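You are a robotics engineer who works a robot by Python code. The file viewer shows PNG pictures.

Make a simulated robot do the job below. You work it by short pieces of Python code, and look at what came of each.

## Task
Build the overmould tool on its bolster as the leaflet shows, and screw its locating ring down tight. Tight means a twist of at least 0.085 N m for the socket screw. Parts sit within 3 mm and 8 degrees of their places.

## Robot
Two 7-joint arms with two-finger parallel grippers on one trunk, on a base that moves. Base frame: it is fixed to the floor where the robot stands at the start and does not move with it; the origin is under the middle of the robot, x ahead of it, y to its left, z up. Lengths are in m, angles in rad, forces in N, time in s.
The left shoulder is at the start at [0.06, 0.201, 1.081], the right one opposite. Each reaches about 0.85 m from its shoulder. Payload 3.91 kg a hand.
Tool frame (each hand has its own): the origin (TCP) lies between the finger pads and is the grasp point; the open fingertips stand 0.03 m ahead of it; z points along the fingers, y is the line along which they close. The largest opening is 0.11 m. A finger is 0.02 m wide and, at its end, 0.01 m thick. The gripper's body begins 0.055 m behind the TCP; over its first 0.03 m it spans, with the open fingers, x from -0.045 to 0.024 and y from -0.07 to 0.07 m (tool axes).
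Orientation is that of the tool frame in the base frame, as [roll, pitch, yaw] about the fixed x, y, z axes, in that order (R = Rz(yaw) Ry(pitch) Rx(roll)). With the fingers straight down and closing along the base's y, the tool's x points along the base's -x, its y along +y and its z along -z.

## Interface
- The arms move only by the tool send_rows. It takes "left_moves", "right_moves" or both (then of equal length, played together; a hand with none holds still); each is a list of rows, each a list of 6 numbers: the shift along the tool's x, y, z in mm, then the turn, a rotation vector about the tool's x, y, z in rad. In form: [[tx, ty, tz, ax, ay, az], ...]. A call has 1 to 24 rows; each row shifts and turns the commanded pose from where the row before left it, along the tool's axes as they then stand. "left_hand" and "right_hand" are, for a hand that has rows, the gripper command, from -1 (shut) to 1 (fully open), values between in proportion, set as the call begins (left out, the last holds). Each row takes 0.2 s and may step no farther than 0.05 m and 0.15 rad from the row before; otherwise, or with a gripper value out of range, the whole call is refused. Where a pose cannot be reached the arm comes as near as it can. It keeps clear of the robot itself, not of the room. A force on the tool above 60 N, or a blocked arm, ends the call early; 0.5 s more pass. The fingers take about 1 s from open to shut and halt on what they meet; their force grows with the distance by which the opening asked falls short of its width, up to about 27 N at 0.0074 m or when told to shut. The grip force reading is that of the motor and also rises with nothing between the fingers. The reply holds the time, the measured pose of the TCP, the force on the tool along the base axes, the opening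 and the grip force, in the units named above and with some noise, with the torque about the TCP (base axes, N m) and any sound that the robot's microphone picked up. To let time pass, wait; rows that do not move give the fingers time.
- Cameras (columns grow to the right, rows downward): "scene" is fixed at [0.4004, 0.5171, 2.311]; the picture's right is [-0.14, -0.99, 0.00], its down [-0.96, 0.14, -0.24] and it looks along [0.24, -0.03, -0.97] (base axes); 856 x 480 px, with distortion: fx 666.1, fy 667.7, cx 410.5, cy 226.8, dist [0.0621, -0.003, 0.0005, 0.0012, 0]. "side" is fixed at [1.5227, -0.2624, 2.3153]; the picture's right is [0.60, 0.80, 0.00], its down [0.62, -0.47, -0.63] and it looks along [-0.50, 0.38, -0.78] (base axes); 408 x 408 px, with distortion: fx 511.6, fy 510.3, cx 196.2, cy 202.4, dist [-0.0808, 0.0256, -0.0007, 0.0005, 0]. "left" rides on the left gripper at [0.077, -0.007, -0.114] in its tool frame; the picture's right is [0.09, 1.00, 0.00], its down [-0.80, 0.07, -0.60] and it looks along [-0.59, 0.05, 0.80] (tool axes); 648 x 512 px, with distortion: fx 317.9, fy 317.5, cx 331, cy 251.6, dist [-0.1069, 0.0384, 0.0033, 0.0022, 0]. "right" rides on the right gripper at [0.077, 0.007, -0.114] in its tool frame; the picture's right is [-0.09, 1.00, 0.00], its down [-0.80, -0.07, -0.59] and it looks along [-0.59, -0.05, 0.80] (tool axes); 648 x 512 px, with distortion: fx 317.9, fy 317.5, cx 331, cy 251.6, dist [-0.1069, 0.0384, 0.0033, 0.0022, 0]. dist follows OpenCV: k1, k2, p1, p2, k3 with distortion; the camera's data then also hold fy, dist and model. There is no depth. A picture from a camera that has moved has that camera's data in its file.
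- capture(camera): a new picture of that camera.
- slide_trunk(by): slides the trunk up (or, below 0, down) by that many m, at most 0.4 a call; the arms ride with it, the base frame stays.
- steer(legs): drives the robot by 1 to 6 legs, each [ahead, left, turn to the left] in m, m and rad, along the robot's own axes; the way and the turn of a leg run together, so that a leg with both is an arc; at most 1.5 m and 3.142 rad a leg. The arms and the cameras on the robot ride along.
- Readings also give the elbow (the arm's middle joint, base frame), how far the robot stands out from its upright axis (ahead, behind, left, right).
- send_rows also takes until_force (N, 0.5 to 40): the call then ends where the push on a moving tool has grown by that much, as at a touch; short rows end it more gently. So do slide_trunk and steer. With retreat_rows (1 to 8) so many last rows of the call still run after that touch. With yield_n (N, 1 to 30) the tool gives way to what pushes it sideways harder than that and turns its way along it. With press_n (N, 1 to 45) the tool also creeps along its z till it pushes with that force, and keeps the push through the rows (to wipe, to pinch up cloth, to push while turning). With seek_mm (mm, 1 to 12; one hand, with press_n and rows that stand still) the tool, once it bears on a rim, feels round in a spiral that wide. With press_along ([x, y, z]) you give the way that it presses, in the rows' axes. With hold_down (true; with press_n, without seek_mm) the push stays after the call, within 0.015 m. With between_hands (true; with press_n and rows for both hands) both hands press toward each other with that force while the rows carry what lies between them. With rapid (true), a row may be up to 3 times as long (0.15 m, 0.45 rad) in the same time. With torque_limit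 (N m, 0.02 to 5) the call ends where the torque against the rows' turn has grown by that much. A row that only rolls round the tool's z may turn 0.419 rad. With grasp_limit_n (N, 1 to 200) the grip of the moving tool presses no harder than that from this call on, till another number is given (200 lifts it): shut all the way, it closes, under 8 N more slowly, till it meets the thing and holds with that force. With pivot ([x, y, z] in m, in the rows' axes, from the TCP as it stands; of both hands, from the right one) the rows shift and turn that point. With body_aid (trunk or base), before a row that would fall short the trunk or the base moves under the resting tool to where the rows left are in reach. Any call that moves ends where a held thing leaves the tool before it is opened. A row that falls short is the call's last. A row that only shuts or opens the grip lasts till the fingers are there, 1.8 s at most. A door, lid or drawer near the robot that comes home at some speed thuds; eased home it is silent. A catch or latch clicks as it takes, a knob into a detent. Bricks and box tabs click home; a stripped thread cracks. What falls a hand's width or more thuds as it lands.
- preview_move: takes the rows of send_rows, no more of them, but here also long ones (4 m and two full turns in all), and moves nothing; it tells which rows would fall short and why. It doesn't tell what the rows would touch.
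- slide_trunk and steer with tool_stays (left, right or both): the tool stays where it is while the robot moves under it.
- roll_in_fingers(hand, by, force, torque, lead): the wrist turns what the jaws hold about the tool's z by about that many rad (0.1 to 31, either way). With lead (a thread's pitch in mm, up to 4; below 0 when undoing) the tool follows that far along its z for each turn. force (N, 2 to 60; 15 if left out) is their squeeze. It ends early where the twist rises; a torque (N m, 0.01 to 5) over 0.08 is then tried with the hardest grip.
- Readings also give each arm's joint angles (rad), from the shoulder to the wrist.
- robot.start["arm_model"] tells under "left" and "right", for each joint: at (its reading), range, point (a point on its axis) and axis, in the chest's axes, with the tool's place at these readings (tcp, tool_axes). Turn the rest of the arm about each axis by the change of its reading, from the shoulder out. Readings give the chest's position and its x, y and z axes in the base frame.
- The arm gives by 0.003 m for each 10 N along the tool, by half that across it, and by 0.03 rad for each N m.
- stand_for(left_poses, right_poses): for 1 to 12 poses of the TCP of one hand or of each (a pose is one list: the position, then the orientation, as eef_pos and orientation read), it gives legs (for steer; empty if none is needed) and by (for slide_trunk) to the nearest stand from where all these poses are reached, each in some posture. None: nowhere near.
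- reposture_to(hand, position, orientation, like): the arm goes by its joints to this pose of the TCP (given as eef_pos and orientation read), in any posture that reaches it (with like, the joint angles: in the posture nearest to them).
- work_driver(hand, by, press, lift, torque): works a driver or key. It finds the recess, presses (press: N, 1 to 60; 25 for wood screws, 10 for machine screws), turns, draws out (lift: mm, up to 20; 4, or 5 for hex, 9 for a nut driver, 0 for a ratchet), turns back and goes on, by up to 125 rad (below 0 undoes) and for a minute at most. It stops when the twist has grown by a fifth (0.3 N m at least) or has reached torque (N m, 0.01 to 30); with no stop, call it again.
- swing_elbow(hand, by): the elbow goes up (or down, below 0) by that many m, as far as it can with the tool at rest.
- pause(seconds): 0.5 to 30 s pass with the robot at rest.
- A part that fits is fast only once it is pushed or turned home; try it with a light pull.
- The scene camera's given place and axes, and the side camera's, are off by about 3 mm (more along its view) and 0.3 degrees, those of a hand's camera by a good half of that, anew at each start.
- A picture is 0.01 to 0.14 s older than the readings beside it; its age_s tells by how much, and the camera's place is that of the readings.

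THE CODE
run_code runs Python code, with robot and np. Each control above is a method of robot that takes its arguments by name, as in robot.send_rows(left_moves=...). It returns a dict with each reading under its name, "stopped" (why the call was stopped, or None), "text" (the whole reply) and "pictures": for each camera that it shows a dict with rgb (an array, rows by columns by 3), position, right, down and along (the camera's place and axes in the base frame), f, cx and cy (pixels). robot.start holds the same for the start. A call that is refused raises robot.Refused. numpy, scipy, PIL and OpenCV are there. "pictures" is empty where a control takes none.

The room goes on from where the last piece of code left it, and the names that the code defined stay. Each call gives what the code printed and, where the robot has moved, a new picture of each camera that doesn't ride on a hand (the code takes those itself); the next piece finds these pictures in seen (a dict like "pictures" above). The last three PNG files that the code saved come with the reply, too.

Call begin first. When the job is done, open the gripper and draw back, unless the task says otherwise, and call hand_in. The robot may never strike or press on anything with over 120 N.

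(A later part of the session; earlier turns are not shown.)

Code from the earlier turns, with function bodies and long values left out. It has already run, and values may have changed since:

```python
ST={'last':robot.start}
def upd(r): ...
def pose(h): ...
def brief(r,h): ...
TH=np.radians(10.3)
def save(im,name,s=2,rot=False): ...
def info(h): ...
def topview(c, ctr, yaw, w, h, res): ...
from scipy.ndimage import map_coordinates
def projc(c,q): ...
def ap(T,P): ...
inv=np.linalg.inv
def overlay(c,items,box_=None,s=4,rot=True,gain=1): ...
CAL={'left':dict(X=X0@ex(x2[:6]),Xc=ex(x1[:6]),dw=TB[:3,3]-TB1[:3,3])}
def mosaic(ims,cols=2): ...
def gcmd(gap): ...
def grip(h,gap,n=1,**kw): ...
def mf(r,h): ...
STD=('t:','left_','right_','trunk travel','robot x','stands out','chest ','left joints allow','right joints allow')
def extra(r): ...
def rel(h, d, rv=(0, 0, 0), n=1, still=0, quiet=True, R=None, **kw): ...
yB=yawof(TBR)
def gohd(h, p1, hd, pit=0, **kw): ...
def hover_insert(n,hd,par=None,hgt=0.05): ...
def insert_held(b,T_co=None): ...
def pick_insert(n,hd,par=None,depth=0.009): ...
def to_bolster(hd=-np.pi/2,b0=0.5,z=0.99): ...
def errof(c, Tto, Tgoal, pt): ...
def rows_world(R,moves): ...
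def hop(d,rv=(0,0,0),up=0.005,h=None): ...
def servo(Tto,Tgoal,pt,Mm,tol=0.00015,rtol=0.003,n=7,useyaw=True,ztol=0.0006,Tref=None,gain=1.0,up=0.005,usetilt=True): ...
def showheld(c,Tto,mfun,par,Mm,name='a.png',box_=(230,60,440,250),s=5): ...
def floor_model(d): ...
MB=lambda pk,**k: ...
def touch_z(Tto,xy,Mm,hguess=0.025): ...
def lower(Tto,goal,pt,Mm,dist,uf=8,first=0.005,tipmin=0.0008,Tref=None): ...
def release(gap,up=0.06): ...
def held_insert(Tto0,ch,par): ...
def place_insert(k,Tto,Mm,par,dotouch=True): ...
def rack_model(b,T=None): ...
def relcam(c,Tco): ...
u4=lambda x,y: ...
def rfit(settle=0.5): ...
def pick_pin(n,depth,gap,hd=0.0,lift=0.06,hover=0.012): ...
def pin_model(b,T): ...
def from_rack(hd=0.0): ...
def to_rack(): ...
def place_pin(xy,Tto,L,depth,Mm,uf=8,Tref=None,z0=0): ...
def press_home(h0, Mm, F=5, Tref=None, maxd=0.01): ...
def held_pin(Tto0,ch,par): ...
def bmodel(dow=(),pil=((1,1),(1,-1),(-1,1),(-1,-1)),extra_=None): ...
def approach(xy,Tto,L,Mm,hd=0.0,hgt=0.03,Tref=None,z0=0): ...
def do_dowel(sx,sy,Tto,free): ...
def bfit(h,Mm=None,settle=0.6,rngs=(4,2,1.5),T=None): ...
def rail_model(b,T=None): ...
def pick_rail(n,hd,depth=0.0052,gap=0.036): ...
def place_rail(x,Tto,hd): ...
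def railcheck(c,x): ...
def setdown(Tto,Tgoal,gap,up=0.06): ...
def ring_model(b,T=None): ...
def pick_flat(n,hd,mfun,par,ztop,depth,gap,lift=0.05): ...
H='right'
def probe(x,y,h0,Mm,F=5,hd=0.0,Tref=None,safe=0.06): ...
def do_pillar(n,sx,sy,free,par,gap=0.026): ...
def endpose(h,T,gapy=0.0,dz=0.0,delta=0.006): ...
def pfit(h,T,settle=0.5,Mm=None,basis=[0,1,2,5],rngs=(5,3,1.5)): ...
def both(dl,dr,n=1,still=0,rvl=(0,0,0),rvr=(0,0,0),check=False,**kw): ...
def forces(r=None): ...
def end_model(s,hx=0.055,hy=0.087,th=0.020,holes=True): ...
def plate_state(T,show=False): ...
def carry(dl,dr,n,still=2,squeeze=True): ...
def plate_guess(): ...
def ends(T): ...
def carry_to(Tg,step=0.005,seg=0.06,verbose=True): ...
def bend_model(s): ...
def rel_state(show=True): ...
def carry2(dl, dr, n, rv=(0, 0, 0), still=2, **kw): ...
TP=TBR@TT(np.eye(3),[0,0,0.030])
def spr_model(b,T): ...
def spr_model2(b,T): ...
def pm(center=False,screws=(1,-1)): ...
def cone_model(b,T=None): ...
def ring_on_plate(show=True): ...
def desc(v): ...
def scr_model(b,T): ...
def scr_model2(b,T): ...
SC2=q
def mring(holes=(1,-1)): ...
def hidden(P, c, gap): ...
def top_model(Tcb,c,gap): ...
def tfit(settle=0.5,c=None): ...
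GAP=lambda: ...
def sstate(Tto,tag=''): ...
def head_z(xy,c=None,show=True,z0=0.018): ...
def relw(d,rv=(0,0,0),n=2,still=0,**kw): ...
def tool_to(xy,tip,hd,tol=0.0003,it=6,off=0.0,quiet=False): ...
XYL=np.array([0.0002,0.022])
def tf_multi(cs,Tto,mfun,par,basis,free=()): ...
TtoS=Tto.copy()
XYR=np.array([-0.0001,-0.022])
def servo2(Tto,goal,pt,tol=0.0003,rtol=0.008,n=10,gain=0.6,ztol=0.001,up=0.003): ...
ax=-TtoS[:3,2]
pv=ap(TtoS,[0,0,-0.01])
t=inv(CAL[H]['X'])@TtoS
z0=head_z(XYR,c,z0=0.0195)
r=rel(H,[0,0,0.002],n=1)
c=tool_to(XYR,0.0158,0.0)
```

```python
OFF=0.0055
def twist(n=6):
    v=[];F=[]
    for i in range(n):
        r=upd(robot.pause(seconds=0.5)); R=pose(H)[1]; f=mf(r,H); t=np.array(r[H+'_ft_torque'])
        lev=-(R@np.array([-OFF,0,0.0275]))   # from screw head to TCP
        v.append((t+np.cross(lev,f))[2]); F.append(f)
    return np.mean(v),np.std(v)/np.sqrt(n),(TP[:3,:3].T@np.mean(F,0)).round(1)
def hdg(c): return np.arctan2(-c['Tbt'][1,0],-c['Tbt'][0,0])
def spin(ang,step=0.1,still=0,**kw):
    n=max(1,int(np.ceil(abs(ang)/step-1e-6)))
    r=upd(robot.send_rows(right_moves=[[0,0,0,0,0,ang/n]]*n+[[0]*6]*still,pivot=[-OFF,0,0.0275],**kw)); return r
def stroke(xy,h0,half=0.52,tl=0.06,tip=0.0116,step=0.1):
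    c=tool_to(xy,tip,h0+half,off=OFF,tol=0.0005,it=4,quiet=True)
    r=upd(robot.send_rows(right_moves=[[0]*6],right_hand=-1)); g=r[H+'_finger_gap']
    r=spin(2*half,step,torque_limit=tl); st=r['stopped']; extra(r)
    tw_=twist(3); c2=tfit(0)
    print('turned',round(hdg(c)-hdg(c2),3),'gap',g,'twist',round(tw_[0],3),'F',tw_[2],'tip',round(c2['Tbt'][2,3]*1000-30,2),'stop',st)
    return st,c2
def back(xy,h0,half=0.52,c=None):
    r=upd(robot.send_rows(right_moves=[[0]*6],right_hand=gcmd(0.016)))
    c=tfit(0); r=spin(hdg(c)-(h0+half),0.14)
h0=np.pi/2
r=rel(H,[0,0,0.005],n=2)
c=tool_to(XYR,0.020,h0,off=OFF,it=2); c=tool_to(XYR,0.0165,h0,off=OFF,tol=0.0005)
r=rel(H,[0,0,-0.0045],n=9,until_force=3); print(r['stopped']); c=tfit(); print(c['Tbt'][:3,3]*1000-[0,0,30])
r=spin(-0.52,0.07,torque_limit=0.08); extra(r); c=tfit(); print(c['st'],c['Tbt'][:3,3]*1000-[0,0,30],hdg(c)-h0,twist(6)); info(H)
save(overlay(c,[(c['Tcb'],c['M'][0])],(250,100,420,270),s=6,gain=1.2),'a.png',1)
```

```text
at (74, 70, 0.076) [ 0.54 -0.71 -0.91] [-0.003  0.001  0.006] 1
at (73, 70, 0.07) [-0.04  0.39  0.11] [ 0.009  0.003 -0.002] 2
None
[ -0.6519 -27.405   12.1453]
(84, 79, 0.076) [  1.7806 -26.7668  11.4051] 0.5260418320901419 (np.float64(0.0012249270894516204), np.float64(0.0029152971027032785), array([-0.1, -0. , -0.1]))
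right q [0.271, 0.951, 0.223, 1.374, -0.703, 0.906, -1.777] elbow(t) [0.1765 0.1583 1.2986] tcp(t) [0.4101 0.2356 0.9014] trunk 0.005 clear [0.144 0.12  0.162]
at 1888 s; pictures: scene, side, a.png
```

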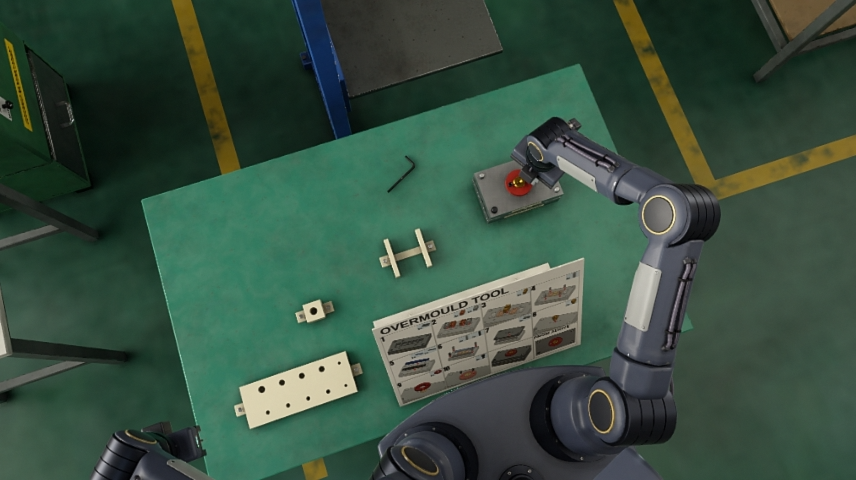

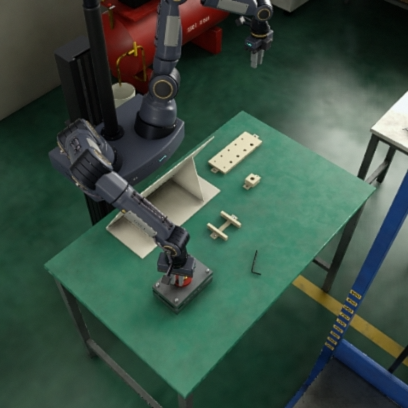

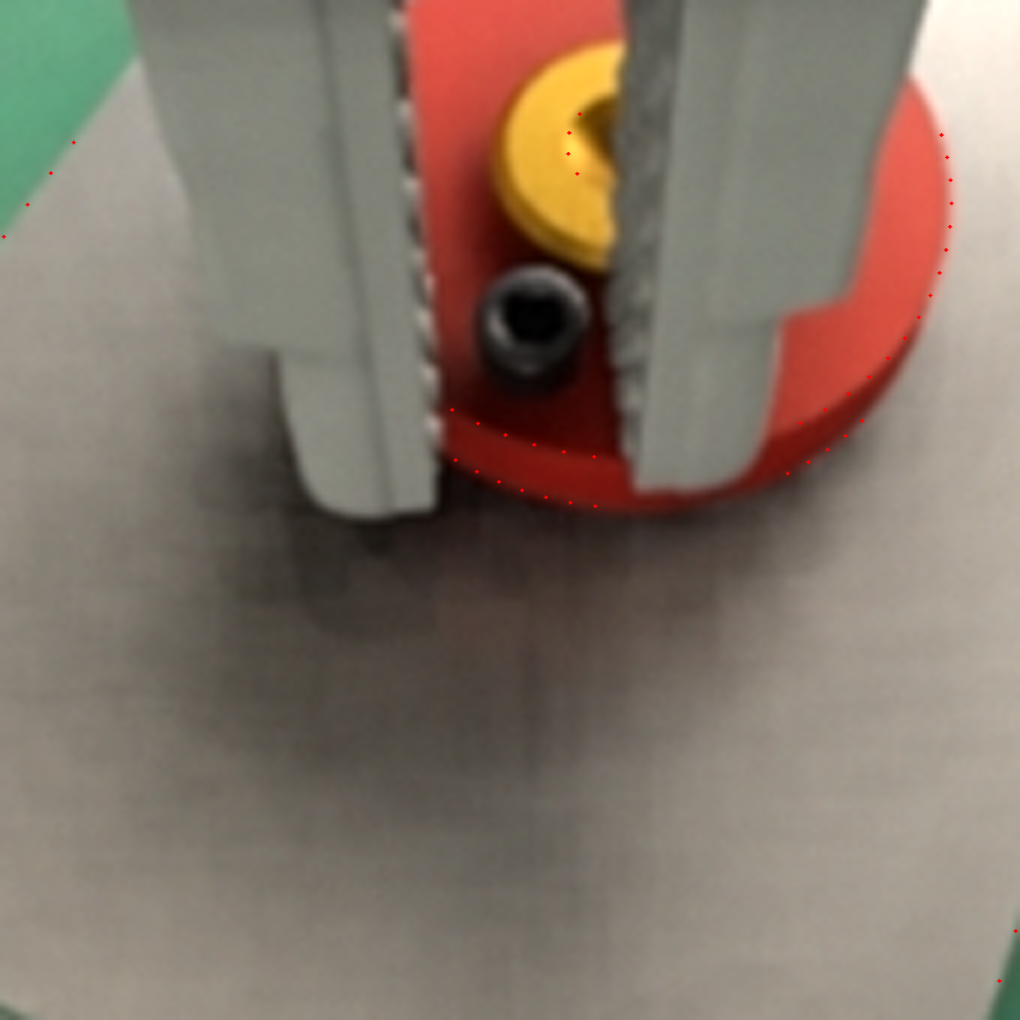

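```python
for i in range(3):
    st,c=stroke(XYR,h0)
    if i==0: save(overlay(c,[(c['Tcb'],c['M'][0])],(250,100,420,270),s=6,gain=1.2),'b.png',1)
    if st: break
    back(XYR,h0)
c=tfit(); save(overlay(c,[(c['Tcb'],c['M'][0])],(250,100,420,270),s=6,gain=1.2),'a.png',1)
```

```text
turned 1.04 gap 0.0088 twist -0.002 F [-0.2 -2.1 -0.1] tip 12.12 stop None
turned 1.048 gap 0.0089 twist 0.011 F [ 3.4 -2.  -0. ] tip 11.07 stop None
turned 1.039 gap 0.0088 twist 0.012 F [ 5.9 -0.1 -0. ] tip 11.34 stop None
at 1917 s; pictures: scene, side, b.png, a.png
```

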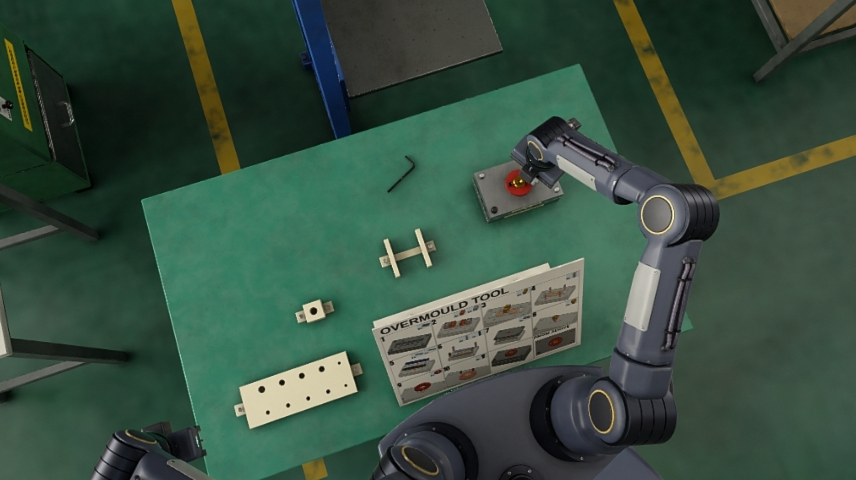

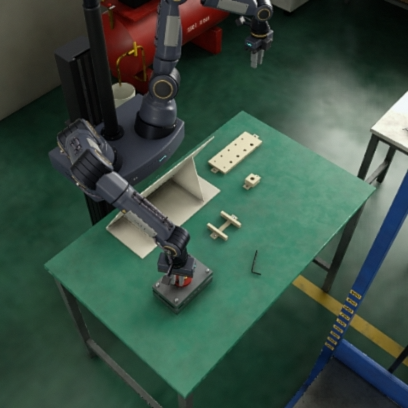

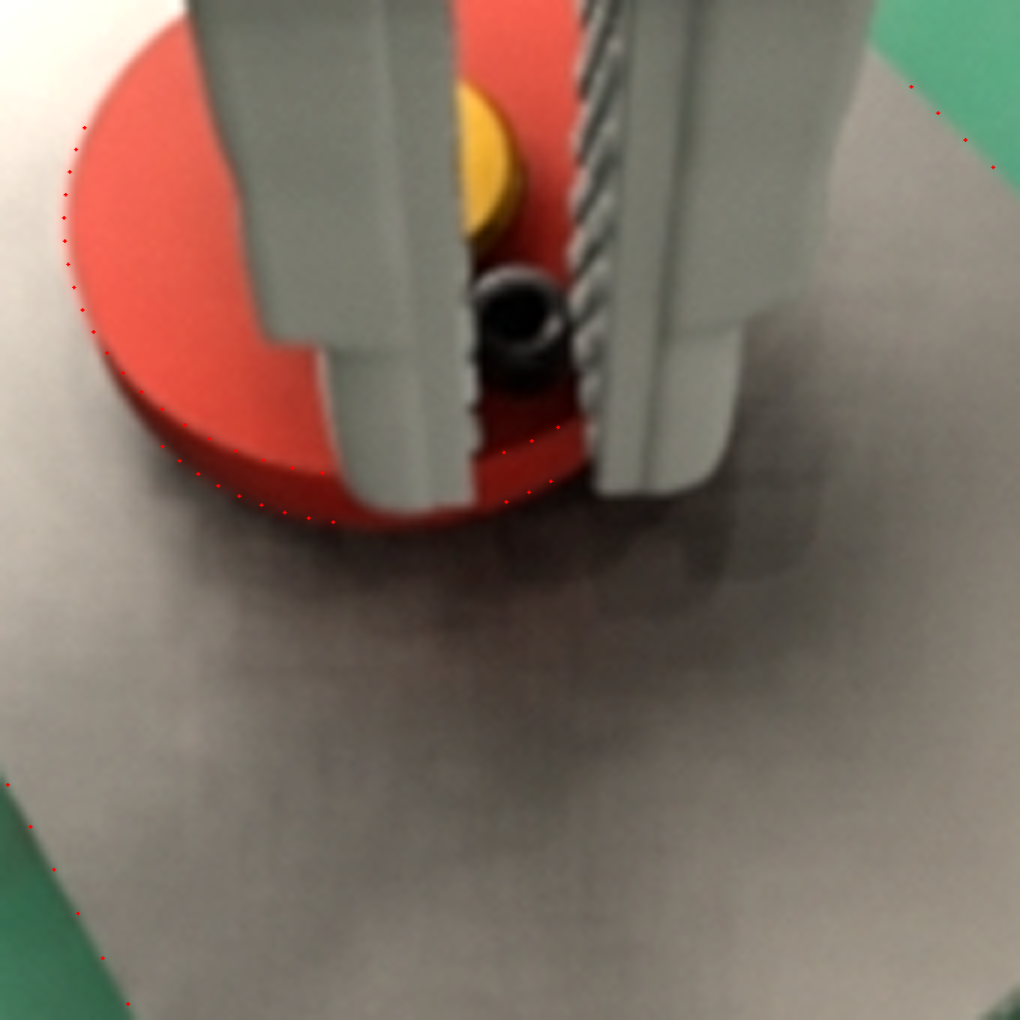

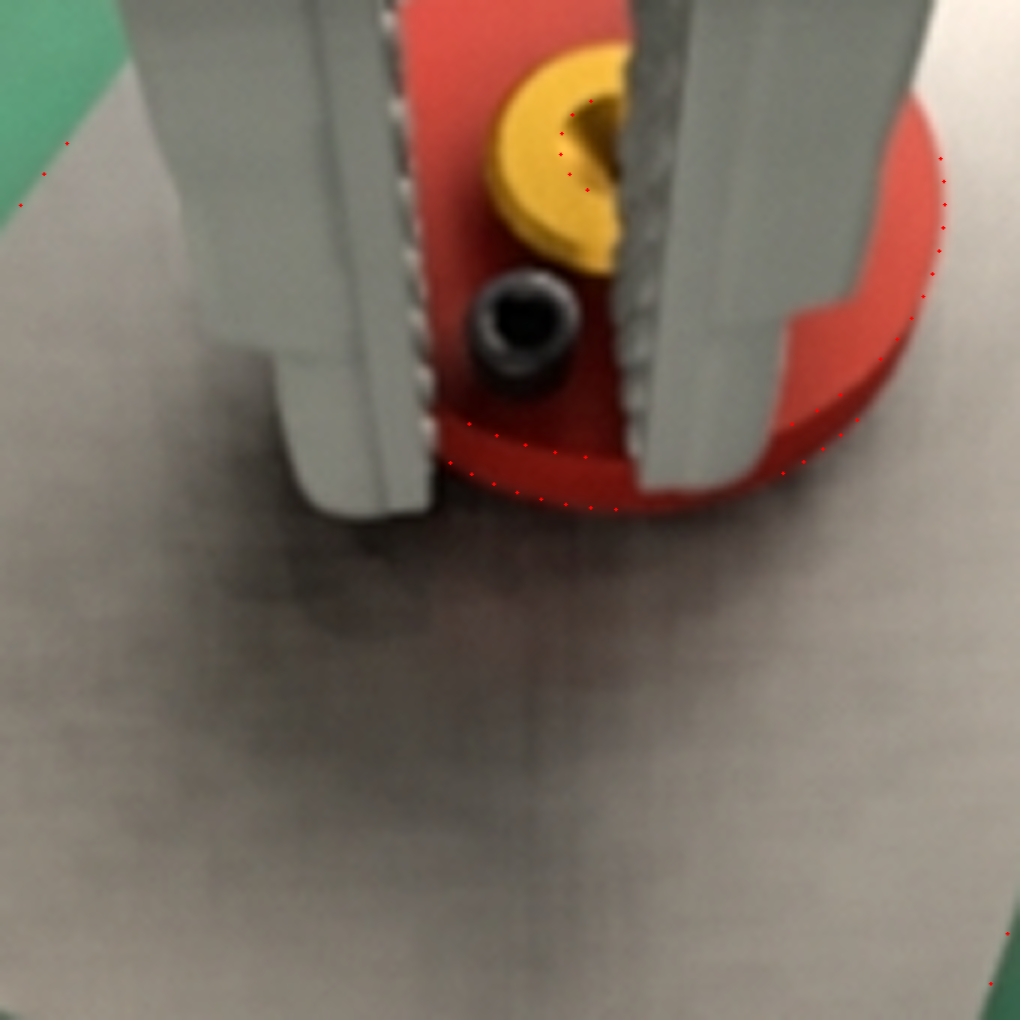

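```python
def stroke(xy,h0,half=0.52,tl=0.06,tip=0.0116,step=0.1):
    c=tool_to(xy,tip,h0+half,off=OFF,tol=0.0005,it=4,quiet=True)
    r=upd(robot.send_rows(right_moves=[[0]*6],right_hand=-1)); g=r[H+'_finger_gap']
    r=spin(2*half,step,torque_limit=tl); st=r['stopped']; extra(r)
    tw_=twist(4); c2=tfit(0)
    print('turned',round(hdg(c)-hdg(c2),3),'gap',g,'twist',round(tw_[0],3),'F',tw_[2],'tip',round(c2['Tbt'][2,3]*1000-30,2),'stop',st)
    return (st or tw_[0]>0.04),c2
for i in range(8):
    st,c=stroke(XYR,h0,step=0.07)
    if st: break
    back(XYR,h0)
save(overlay(c,[(c['Tcb'],c['M'][0])],(250,100,420,270),s=6,gain=1.2),'a.png',1)
```

```text
turned 1.042 gap 0.0087 twist -0.008 F [ 4.9  0.6 -0.1] tip 11.52 stop None
turned 1.036 gap 0.0086 twist 0.005 F [ 0.4  0.9 -0. ] tip 12.66 stop None
turned 1.035 gap 0.0078 twist 0.016 F [ 1.7 -1.9  1.8] tip 12.49 stop None
turned 1.04 gap 0.0078 twist 0.016 F [-0.3 -1.7  0.2] tip 12.29 stop None
  >> stopped in row 5 (right hand): the torque grew by the amount asked; the commanded pose is now the measured one
turned 0.266 gap 0.0076 twist 0.012 F [ 0.1 -2.1  0.2] tip 12.28 stop stopped in row 5 (right hand): the torque grew by the amount asked; the commanded pose is now the measured one
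at 1970 s; pictures: scene, side, a.png
```

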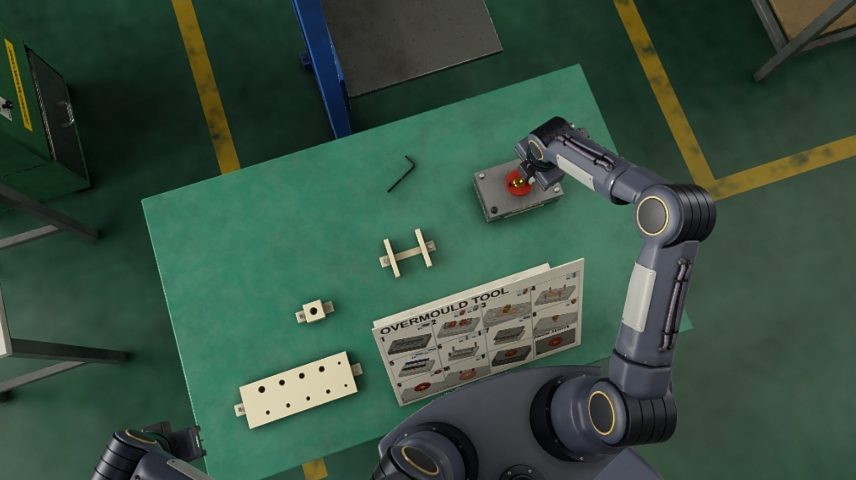

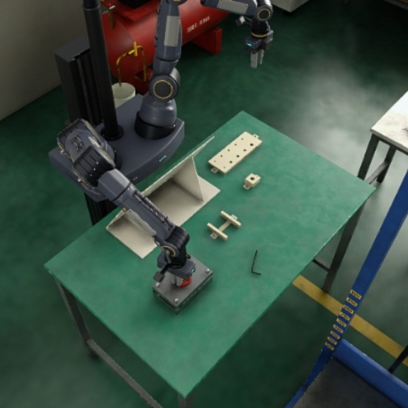

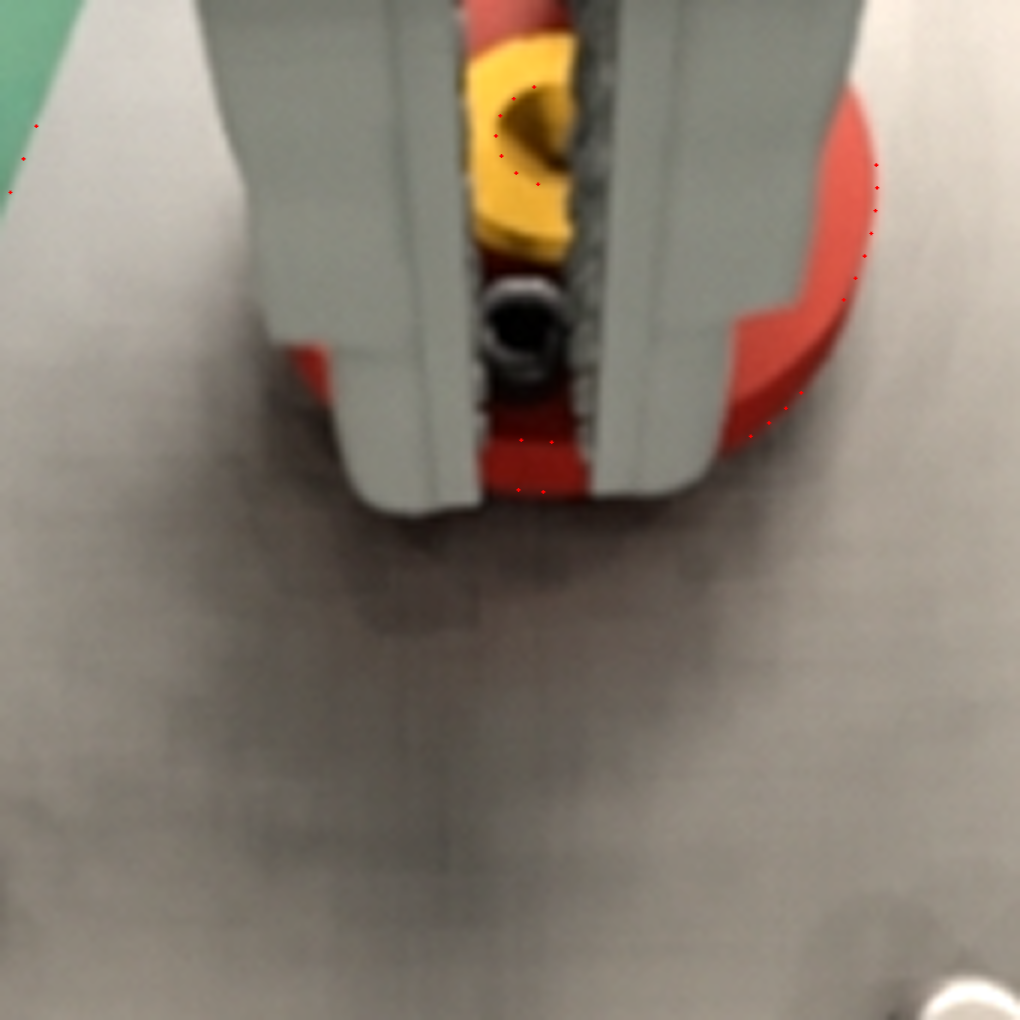

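```python
def creep(n,da=0.04,lim=0.14,h0=None,ns=5):
    out=[]
    for i in range(n):
        r=spin(da,da/2); L_=[l for l in r['text'].split('\n') if 'sound' in l or 'crack' in l or 'click' in l]
        tw_=twist(ns); c=tfit(0); out.append(tw_[0])
        print('hd',round(hdg(c)-h0,3),'twist %.3f +- %.3f'%tw_[:2],'F',tw_[2],'gap',GAP(),'screw in tool',(ap(inv(c['Tbt']),np.r_[XYC,0.016])*1000).round(1),L_)
        if tw_[0]>lim or hdg(c)-h0<-0.5: break
    return c,out
XYC=XYR
c,out=creep(8,h0=h0)
```

```text
hd 0.211 twist 0.017 +- 0.009 F [-0.5 -2.   0. ] gap 0.0075 screw in tool [-5.4 -0.  26.3] []
hd 0.174 twist 0.022 +- 0.003 F [-3.  -0.7  0. ] gap 0.0075 screw in tool [-5.5  0.  26.3] []
hd 0.133 twist 0.030 +- 0.005 F [-3.6 -1.4  1.9] gap 0.0075 screw in tool [-5.4 -0.  26.3] []
hd 0.092 twist 0.028 +- 0.008 F [1.  0.8 0.1] gap 0.0075 screw in tool [-5.3  0.1 26.3] []
hd 0.05 twist 0.034 +- 0.008 F [ 0.1 -1.6  0. ] gap 0.0075 screw in tool [-5.5  0.1 26.3] []
hd 0.014 twist 0.028 +- 0.012 F [-0.2 -2.  -0. ] gap 0.0075 screw in tool [-5.4  0.  26.3] []
hd -0.027 twist -0.001 +- 0.010 F [0.5 0.7 0.1] gap 0.0075 screw in tool [-5.4 -0.  26.3] []
hd -0.07 twist 0.016 +- 0.007 F [0.9 1.4 0.1] gap 0.0075 screw in tool [-5.4  0.  26.3] []
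at 1996 s; pictures: scene, side
```

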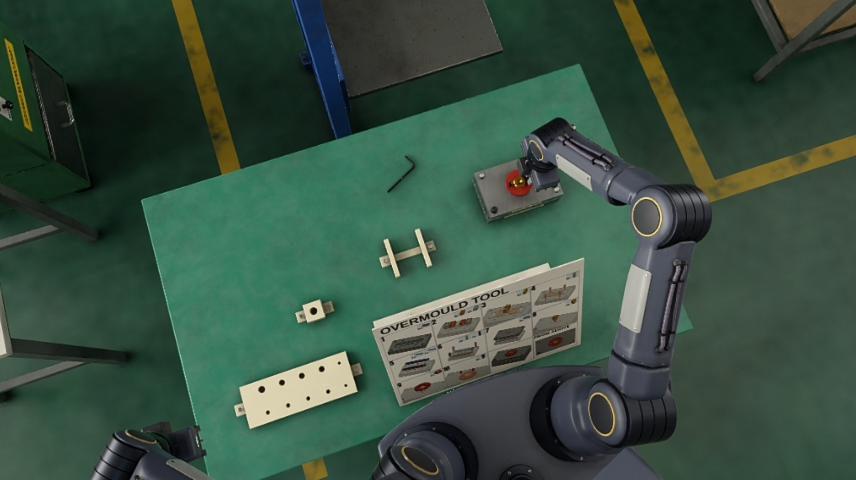

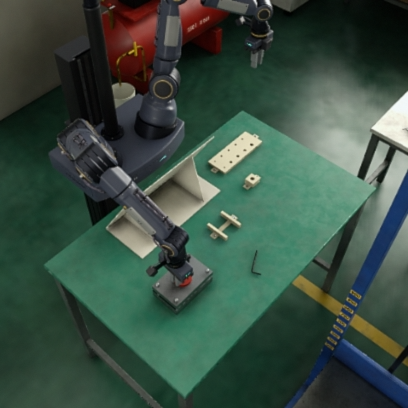

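```python
def hexang(cs,xy,z=0.016,show=False):
    hs=[]
    for c in cs:
        g=(c['rgb'].astype(np.float32)).mean(-1); th=np.linspace(0,2*np.pi,72,endpoint=False)
        # centre: darkest disc near the nominal
        def samp(x,y,r): 
            u=projc(c,ap(c['Tcb'],np.c_[x+r*np.cos(th),y+r*np.sin(th),np.full(72,z)])); return map_coordinates(g,[u[:,1],u[:,0]],order=3)
        best_=max(((np.log(samp(xy[0]+dx,xy[1]+dy,0.0034)+5).mean()-np.log(samp(xy[0]+dx,xy[1]+dy,0.002)+5).mean(),dx,dy) for dx in np.arange(-8,9,2)*1e-4 for dy in np.arange(-8,9,2)*1e-4))
        x,y=xy[0]+best_[1],xy[1]+best_[2]
        p=np.mean([np.log(samp(x,y,r)+5) for r in (0.0025,0.0028,0.0031)],0); hs.append(-(p*np.exp(6j*th)).mean())
    h=np.mean(hs); return round(np.degrees(np.angle(h))/6%60,1),round(abs(h),3),(round(best_[1]*1000,1),round(best_[2]*1000,1))
def headpic(c,xy,z=0.016,w=0.014):
    im=topview(relcam(c,c['Tcb']),[xy[0],xy[1],z],0,w,w,w/280); return np.clip(255*(im/255.)**0.6,0,255).astype(np.uint8)
ims=[]
c=tfit(); print(hdg(c)-h0,hexang([c],XYR)); ims.append(headpic(c,XYR))
for i in range(3):
    r=spin(0.14,0.035,torque_limit=0.06); c=tfit(0); print(round(hdg(c)-h0,3),r['stopped'],r[H+'_ft_torque'],hexang([c],XYR)); ims.append(headpic(c,XYR))
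save(mosaic(ims,4),'a.png',1)
```

```text
-0.06962843752748227 (np.float64(33.6), np.float64(0.018), (np.float64(0.0), np.float64(0.0)))
-0.105 stopped in row 3 (right hand): the torque grew by the amount asked; the commanded pose is now the measured one [0.02, -0.04, -0.09] (np.float64(26.2), np.float64(0.027), (np.float64(0.0), np.float64(0.0)))
-0.125 stopped in row 2 (right hand): the torque grew by the amount asked; the commanded pose is now the measured one [0.01, -0.03, -0.03] (np.float64(27.4), np.float64(0.037), (np.float64(0.0), np.float64(0.0)))
-0.134 stopped in row 2 (right hand): the torque grew by the amount asked; the commanded pose is now the measured one [0.0, -0.05, -0.04] (np.float64(26.2), np.float64(0.062), (np.float64(0.0), np.float64(0.0)))
at 1999 s; pictures: scene, side, a.png
```

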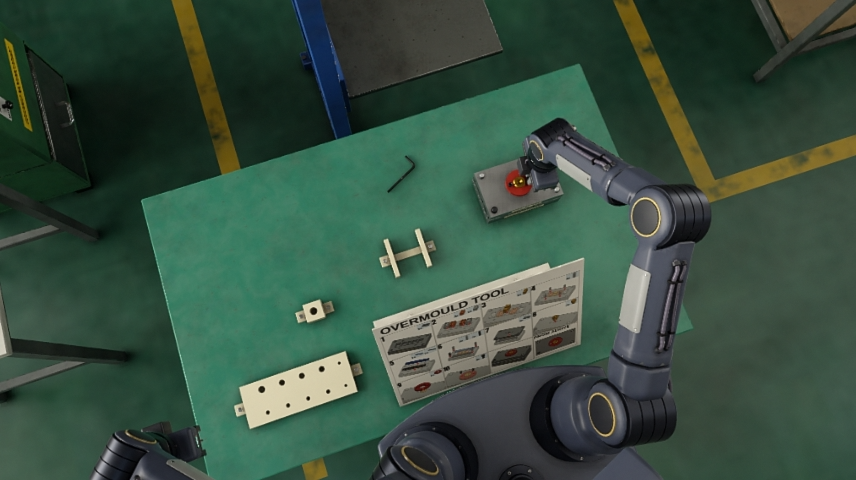

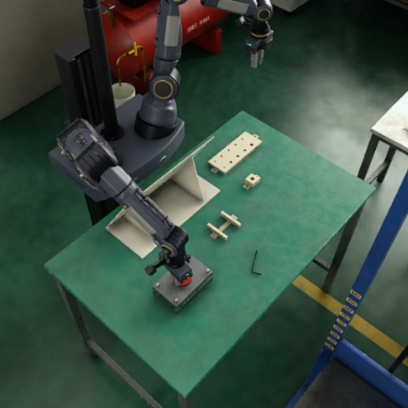

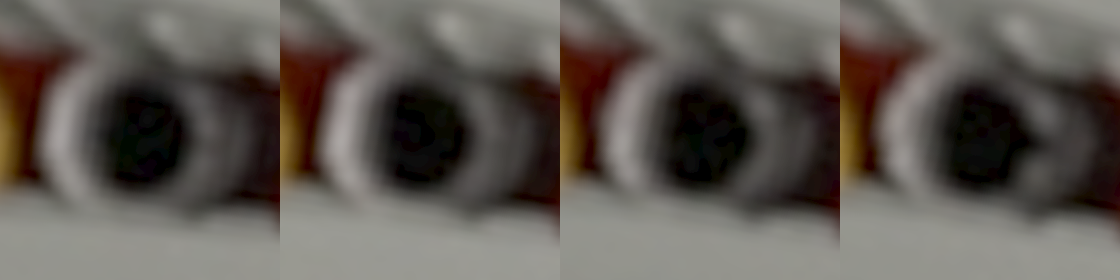

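```python
back(XYR,h0,half=0.45)
c=tool_to(XYR,0.0110,h0+0.45,off=OFF,tol=0.0004,it=6)
r=upd(robot.send_rows(right_moves=[[0]*6]*2,right_hand=-1)); brief(r,H)
c=tfit(); print(round(hdg(c)-h0,3),hexang([c],XYR),twist(4))
for tl in (0.08,0.10,0.10,0.12,0.12):
    left=hdg(c)-h0+0.5
    if left<0.1: break
    r=spin(min(0.3,left),0.03,torque_limit=tl); extra(r); c=tfit(0); print(tl,'hd',round(hdg(c)-h0,3),'T',r[H+'_ft_torque'],'F',r[H+'_force'],GAP(),hexang([c],XYR))
    if not r['stopped']: break
print(twist(4))
```

```text
at (77, 71, 0.063) [-0.38 -0.4   0.06] [ 0.002  0.004 -0.003] 5
right t 2009.3 pos [0.8199, 0.1895, 0.9019] ori [-3.138, -0.003, -0.934] F [1.4, 0.7, 0.2] T [0.01, -0.04, 0.02] gap 0.0087 gf 27.2  
0.453 (np.float64(20.7), np.float64(0.013), (np.float64(0.6), np.float64(0.0))) (np.float64(0.002382011467050417), np.float64(0.004056145922588255), array([2.6, 1. , 0.1]))
  >> stopped in row 3 (right hand): the torque grew by the amount asked; the commanded pose is now the measured one
0.08 hd 0.413 T [0.05, -0.02, -0.02] F [0.9, 0.6, -0.1] 0.0087 (np.float64(49.6), np.float64(0.017), (np.float64(0.4), np.float64(0.0)))
0.1 hd 0.124 T [-0.06, 0.03, 0.02] F [0.1, -1.5, -0.5] 0.0086 (np.float64(14.5), np.float64(0.016), (np.float64(0.2), np.float64(0.0)))
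(np.float64(-0.008151847429745267), np.float64(0.007027793592397759), array([-0.8, -2. , -0.2]))
at 2017 s; pictures: scene, side
```

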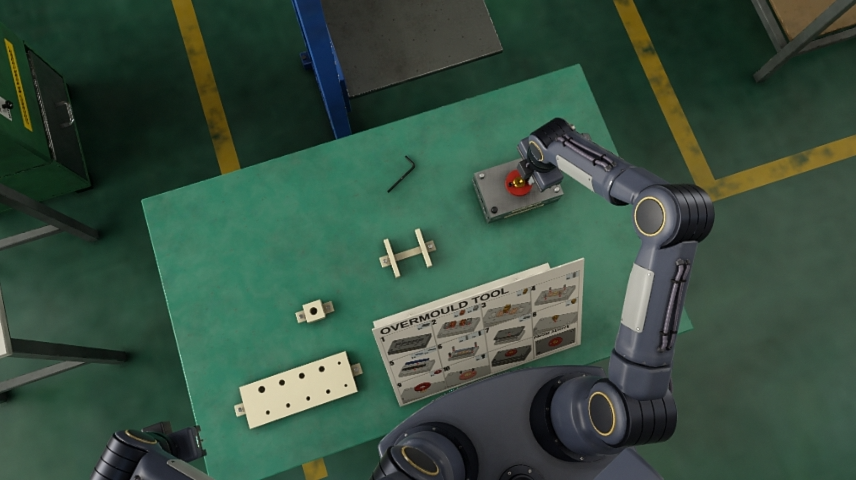

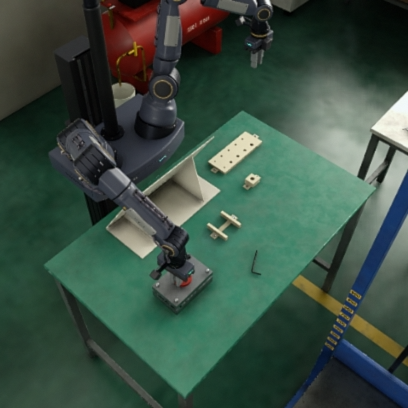

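```python
r=spin(0.6,0.05,torque_limit=0.10); extra(r); c=tfit(0); print('hd',round(hdg(c)-h0,3),'T',r[H+'_ft_torque'],'F',r[H+'_force'],GAP(),hexang([c],XYR),(ap(inv(c['Tbt']),np.r_[XYC,0.016])*1000).round(1))
print(r['text'][-600:])
save(overlay(c,[(c['Tcb'],c['M'][0])],(290,150,380,240),s=10,gain=1.4),'a.png',1)
```

```text
>> stopped in row 7 (right hand): the torque grew by the amount asked; the commanded pose is now the measured one
hd -0.154 T [-0.05, -0.01, -0.06] F [0.4, -2.8, -0.1] 0.0078 (np.float64(21.6), np.float64(0.039), (np.float64(0.0), np.float64(0.0))) [-6.   0.1 26.1]
]
right_finger_gap: 0.0078
right_grasp_force: 26.7
right_joint angles: [0.173, 0.929, 0.058, 1.393, -0.543, 0.841, -1.187]
right_elbow: [0.5986, 0.0935, 1.3183]
right joints allow a turn about the tool's z of: [5.061, -2.094]
trunk travel left (down, up): [-0.585, 0.005]
robot x, y, heading: [0.2203, 0.3492, 0.186]
stands out: [0.616, 0.287, 0.576, 0.382]
chest position: [0.2237, 0.3458, 1.1424]
chest axes: [[0.9832, 0.1826, -0.0017], [-0.1826, 0.9832, -0.0002], [0.0016, 0.0005, 1.0]]
stopped in row 7 (right hand): the torque grew by the amount asked; the commanded pose is now the measured one
at 2020 s; pictures: scene, side, a.png
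```

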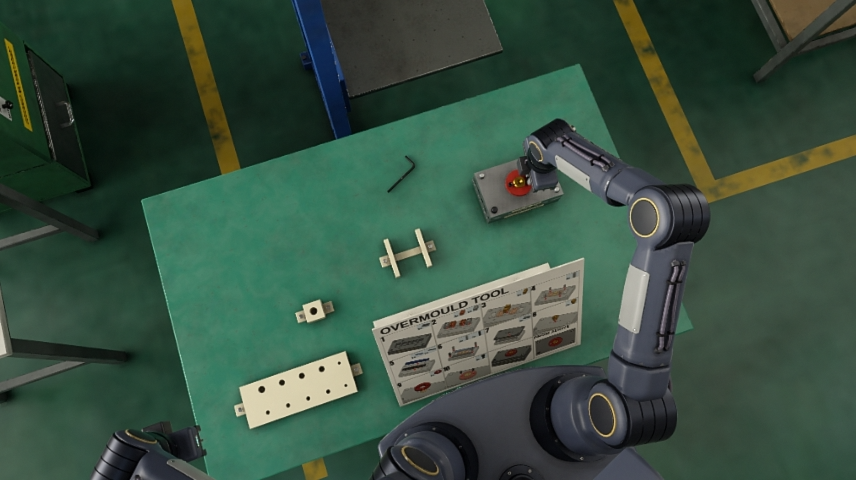

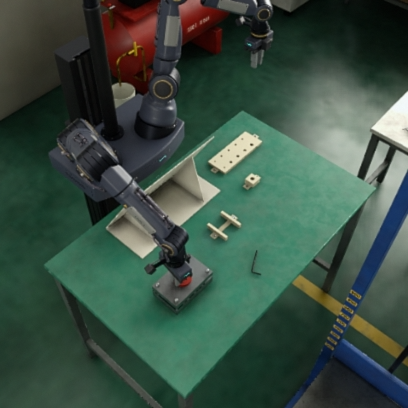

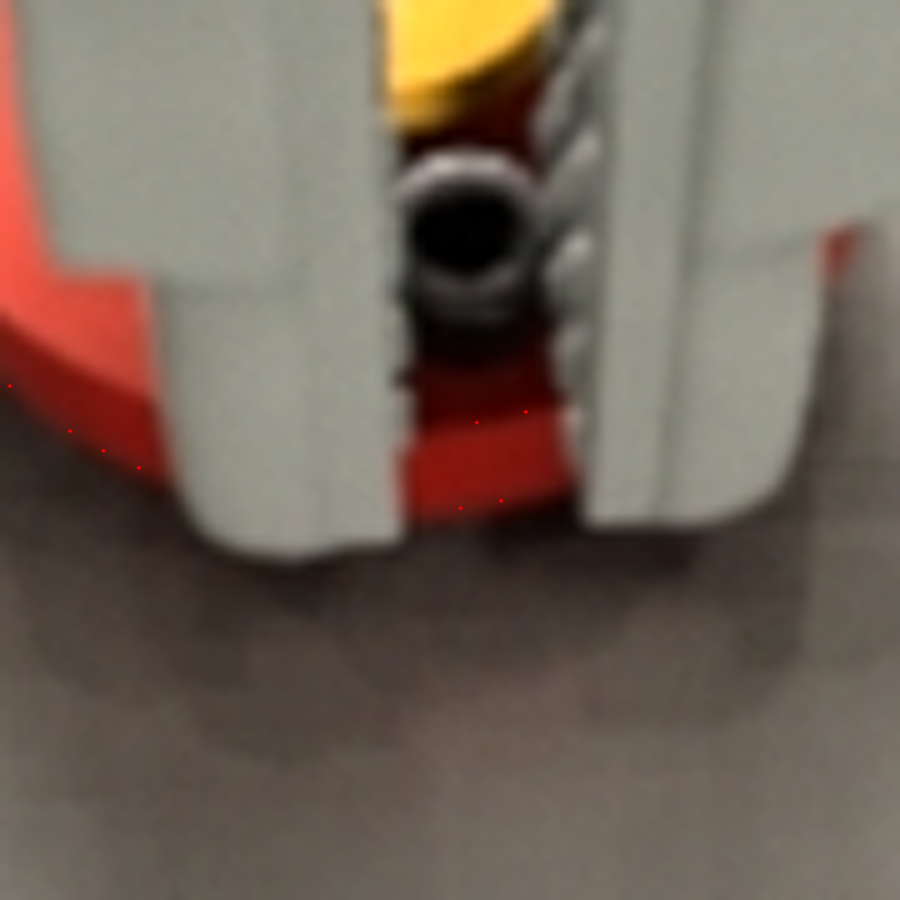

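```python
def tight_stroke(xy,h0,tl,tip=0.0110,step=0.05,half=0.5):
    back(xy,h0,half=half)
    c=tool_to(xy,tip,h0+half,off=OFF,tol=0.0004,it=6,quiet=True)
    r=upd(robot.send_rows(right_moves=[[0]*6]*2,right_hand=-1)); g=GAP(); t0=twist(3); c=tfit(0)
    r=spin(2*half,step,torque_limit=tl); extra(r); c2=tfit(0)
    print('limit',tl,'start twist',round(t0[0],3),t0[2],'turned',round(hdg(c)-hdg(c2),3),'stopped',bool(r['stopped']),'T',r[H+'_ft_torque'],'F',r[H+'_force'],'gap',g,GAP(),'screw in tool',(ap(inv(c['Tbt']),np.r_[xy,0.016])*1000).round(1),(ap(inv(c2['Tbt']),np.r_[xy,0.016])*1000).round(1))
    return r,c2
r,c=tight_stroke(XYR,h0,0.125)
if not r['stopped']: r,c=tight_stroke(XYR,h0,0.125)
```

```text
limit 0.125 start twist 0.029 [1.1 0.3 0. ] turned 0.993 stopped False T [0.07, -0.1, 0.07] F [3.1, 1.2, 1.1] gap 0.0087 0.0088 screw in tool [-5.6 -0.  24.9] [-4.8  0.1 24.9]
  >> stopped in row 3 (right hand): the torque grew by the amount asked; the commanded pose is now the measured one
limit 0.125 start twist 0.028 [0.1 0.1 0.1] turned 0.097 stopped True T [0.03, -0.06, 0.02] F [0.0, 0.8, -0.1] gap 0.009 0.009 screw in tool [-5.6 -0.1 24.7] [-5.7 -0.1 24.8]
at 2045 s; pictures: scene, side
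```

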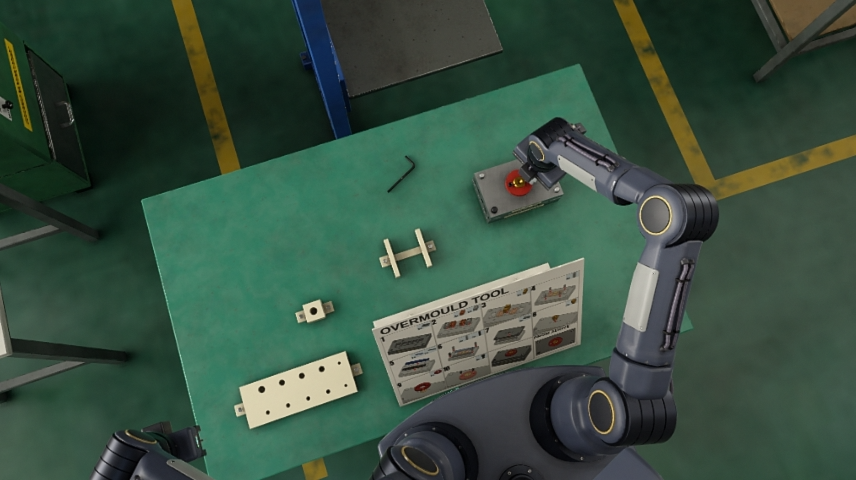

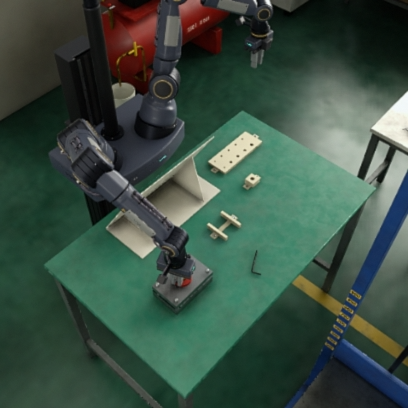

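```python
def probe_tq(xy,h0,tl,ang=0.25,step=0.05):
    t0=twist(5); c=tfit(0); left=hdg(c)-h0+0.52
    r=spin(min(ang,left),step,torque_limit=tl); c2=tfit(0)
    L_=[l for l in r['text'].split('\n') if not l.startswith(STD) and 'stopped in row' not in l]
    print('limit',tl,'start twist',round(t0[0],3),t0[2],'turned',round(hdg(c)-hdg(c2),3),'stopped',bool(r['stopped']),'hd',round(hdg(c2)-h0,2),'gap',GAP(),'screw in tool',(ap(inv(c2['Tbt']),np.r_[xy,0.016])*1000).round(1),L_)
    return r,c2
for tl in (0.125,0.125,0.125,0.15,0.15):
    r,c=probe_tq(XYR,h0,tl)
    if hdg(c)-h0<-0.35: break
```

```text
limit 0.125 start twist 0.026 [1.3 0.8 0.1] turned 0.244 stopped False hd 0.15 gap 0.0091 screw in tool [-6.1  0.  24.7] []
limit 0.125 start twist 0.011 [-0.4 -1.6 -0. ] turned 0.244 stopped False hd -0.09 gap 0.009 screw in tool [-6.1  0.  24.7] []
limit 0.125 start twist -0.006 [ 0.2  0.8 -0.1] turned 0.25 stopped False hd -0.35 gap 0.0082 screw in tool [-6.   0.2 24.8] []
limit 0.15 start twist -0.005 [1.  0.9 0. ] turned 0.176 stopped False hd -0.52 gap 0.0086 screw in tool [-5.5  0.1 24.8] []
at 2061 s; pictures: scene, side
```

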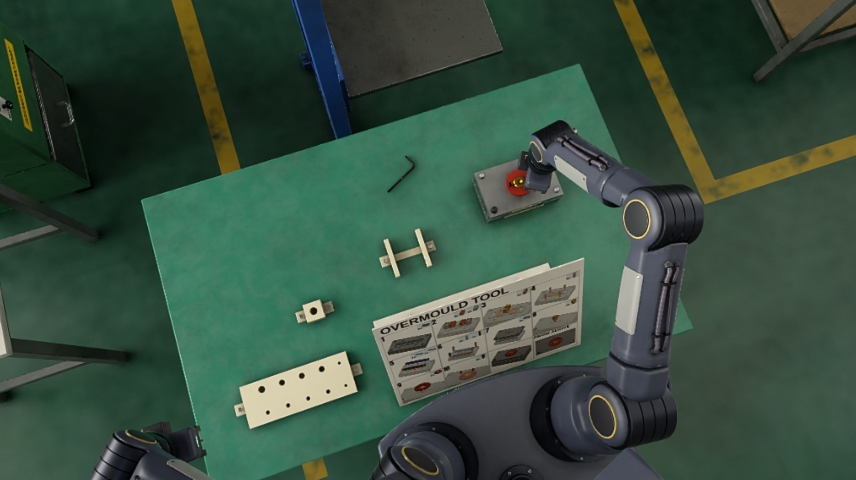

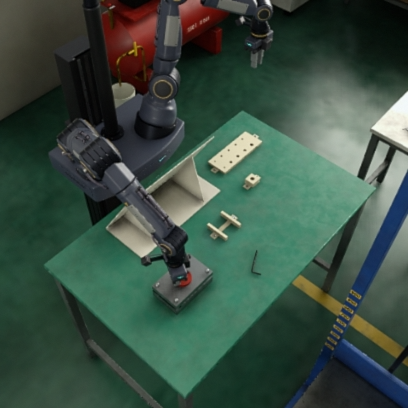

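```python
r=upd(robot.send_rows(right_moves=[[0]*6],right_hand=gcmd(0.016))); r=rel(H,[0,0,0.015],n=3)
h0=-np.pi/2
r=gohd(H,ap(TP,[0,0.01,0.06]),0.0); r=gohd(H,ap(TP,[0,0.0275,0.056]),h0+yB-TH)
c=tool_to(XYL,0.020,h0,off=OFF,it=2); c=tool_to(XYL,0.0178,h0,off=OFF,tol=0.0005)
r=rel(H,[0,0,-0.0058],n=10,until_force=3); print(r['stopped']); c=tfit(); print(c['Tbt'][:3,3]*1000-[0,0,30])
r=spin(-0.52,0.07,torque_limit=0.08); extra(r); XYC=XYL; tot=0
for i in range(11):
    st,c=stroke(XYL,h0,step=0.07,tip=0.0113)
    if st: break
    back(XYL,h0)
info(H)
save(overlay(c,[(c['Tcb'],c['M'][0])],(250,100,420,270),s=6,gain=1.2),'a.png',1)
```

```text
at (77, 77, 0.054) [ 0.12  0.31 -0.09] [-0.002 -0.001 -0.001] 1
at (78, 78, 0.05) [-0.22 -0.25  0.26] [0.004 0.001 0.004] 2
None
[ 0.2706 28.1383 11.6262]
turned 1.039 gap 0.0091 twist -0.007 F [-1.8  0.6 -0.2] tip 11.06 stop None
turned 1.035 gap 0.0086 twist 0.013 F [-1.3 -0.1  2. ] tip 11.68 stop None
turned 1.035 gap 0.0088 twist -0.003 F [-2.3 -2.2  0.2] tip 11.59 stop None
turned 1.039 gap 0.0088 twist -0.007 F [-2.4  1.4  0.1] tip 10.97 stop None
turned 1.03 gap 0.0086 twist 0.002 F [-1.7  0.4  1.7] tip 10.93 stop None
turned 1.036 gap 0.0086 twist 0.001 F [-1.8 -0.1 -0. ] tip 11.05 stop None
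turned 1.047 gap 0.0084 twist 0.014 F [-3.4 -1.5  2.7] tip 11.26 stop None
turned 1.037 gap 0.0083 twist -0.006 F [-1.  -2.3  1.8] tip 11.27 stop None
  >> stopped in row 8 (right hand): the torque grew by the amount asked; the commanded pose is now the measured one
turned 0.492 gap 0.0085 twist -0.006 F [ 1.1 -0.  -0. ] tip 10.88 stop stopped in row 8 (right hand): the torque grew by the amount asked; the commanded pose is now the measured one
right q [-0.319, 1.058, -0.595, 1.398, 0.218, 0.784, 1.381] elbow(t) [0.1919 0.326  1.3307] tcp(t) [0.4097 0.2893 0.9009] trunk 0.005 clear [0.151 0.127 0.149]
at 2182 s; pictures: scene, side, a.png
```

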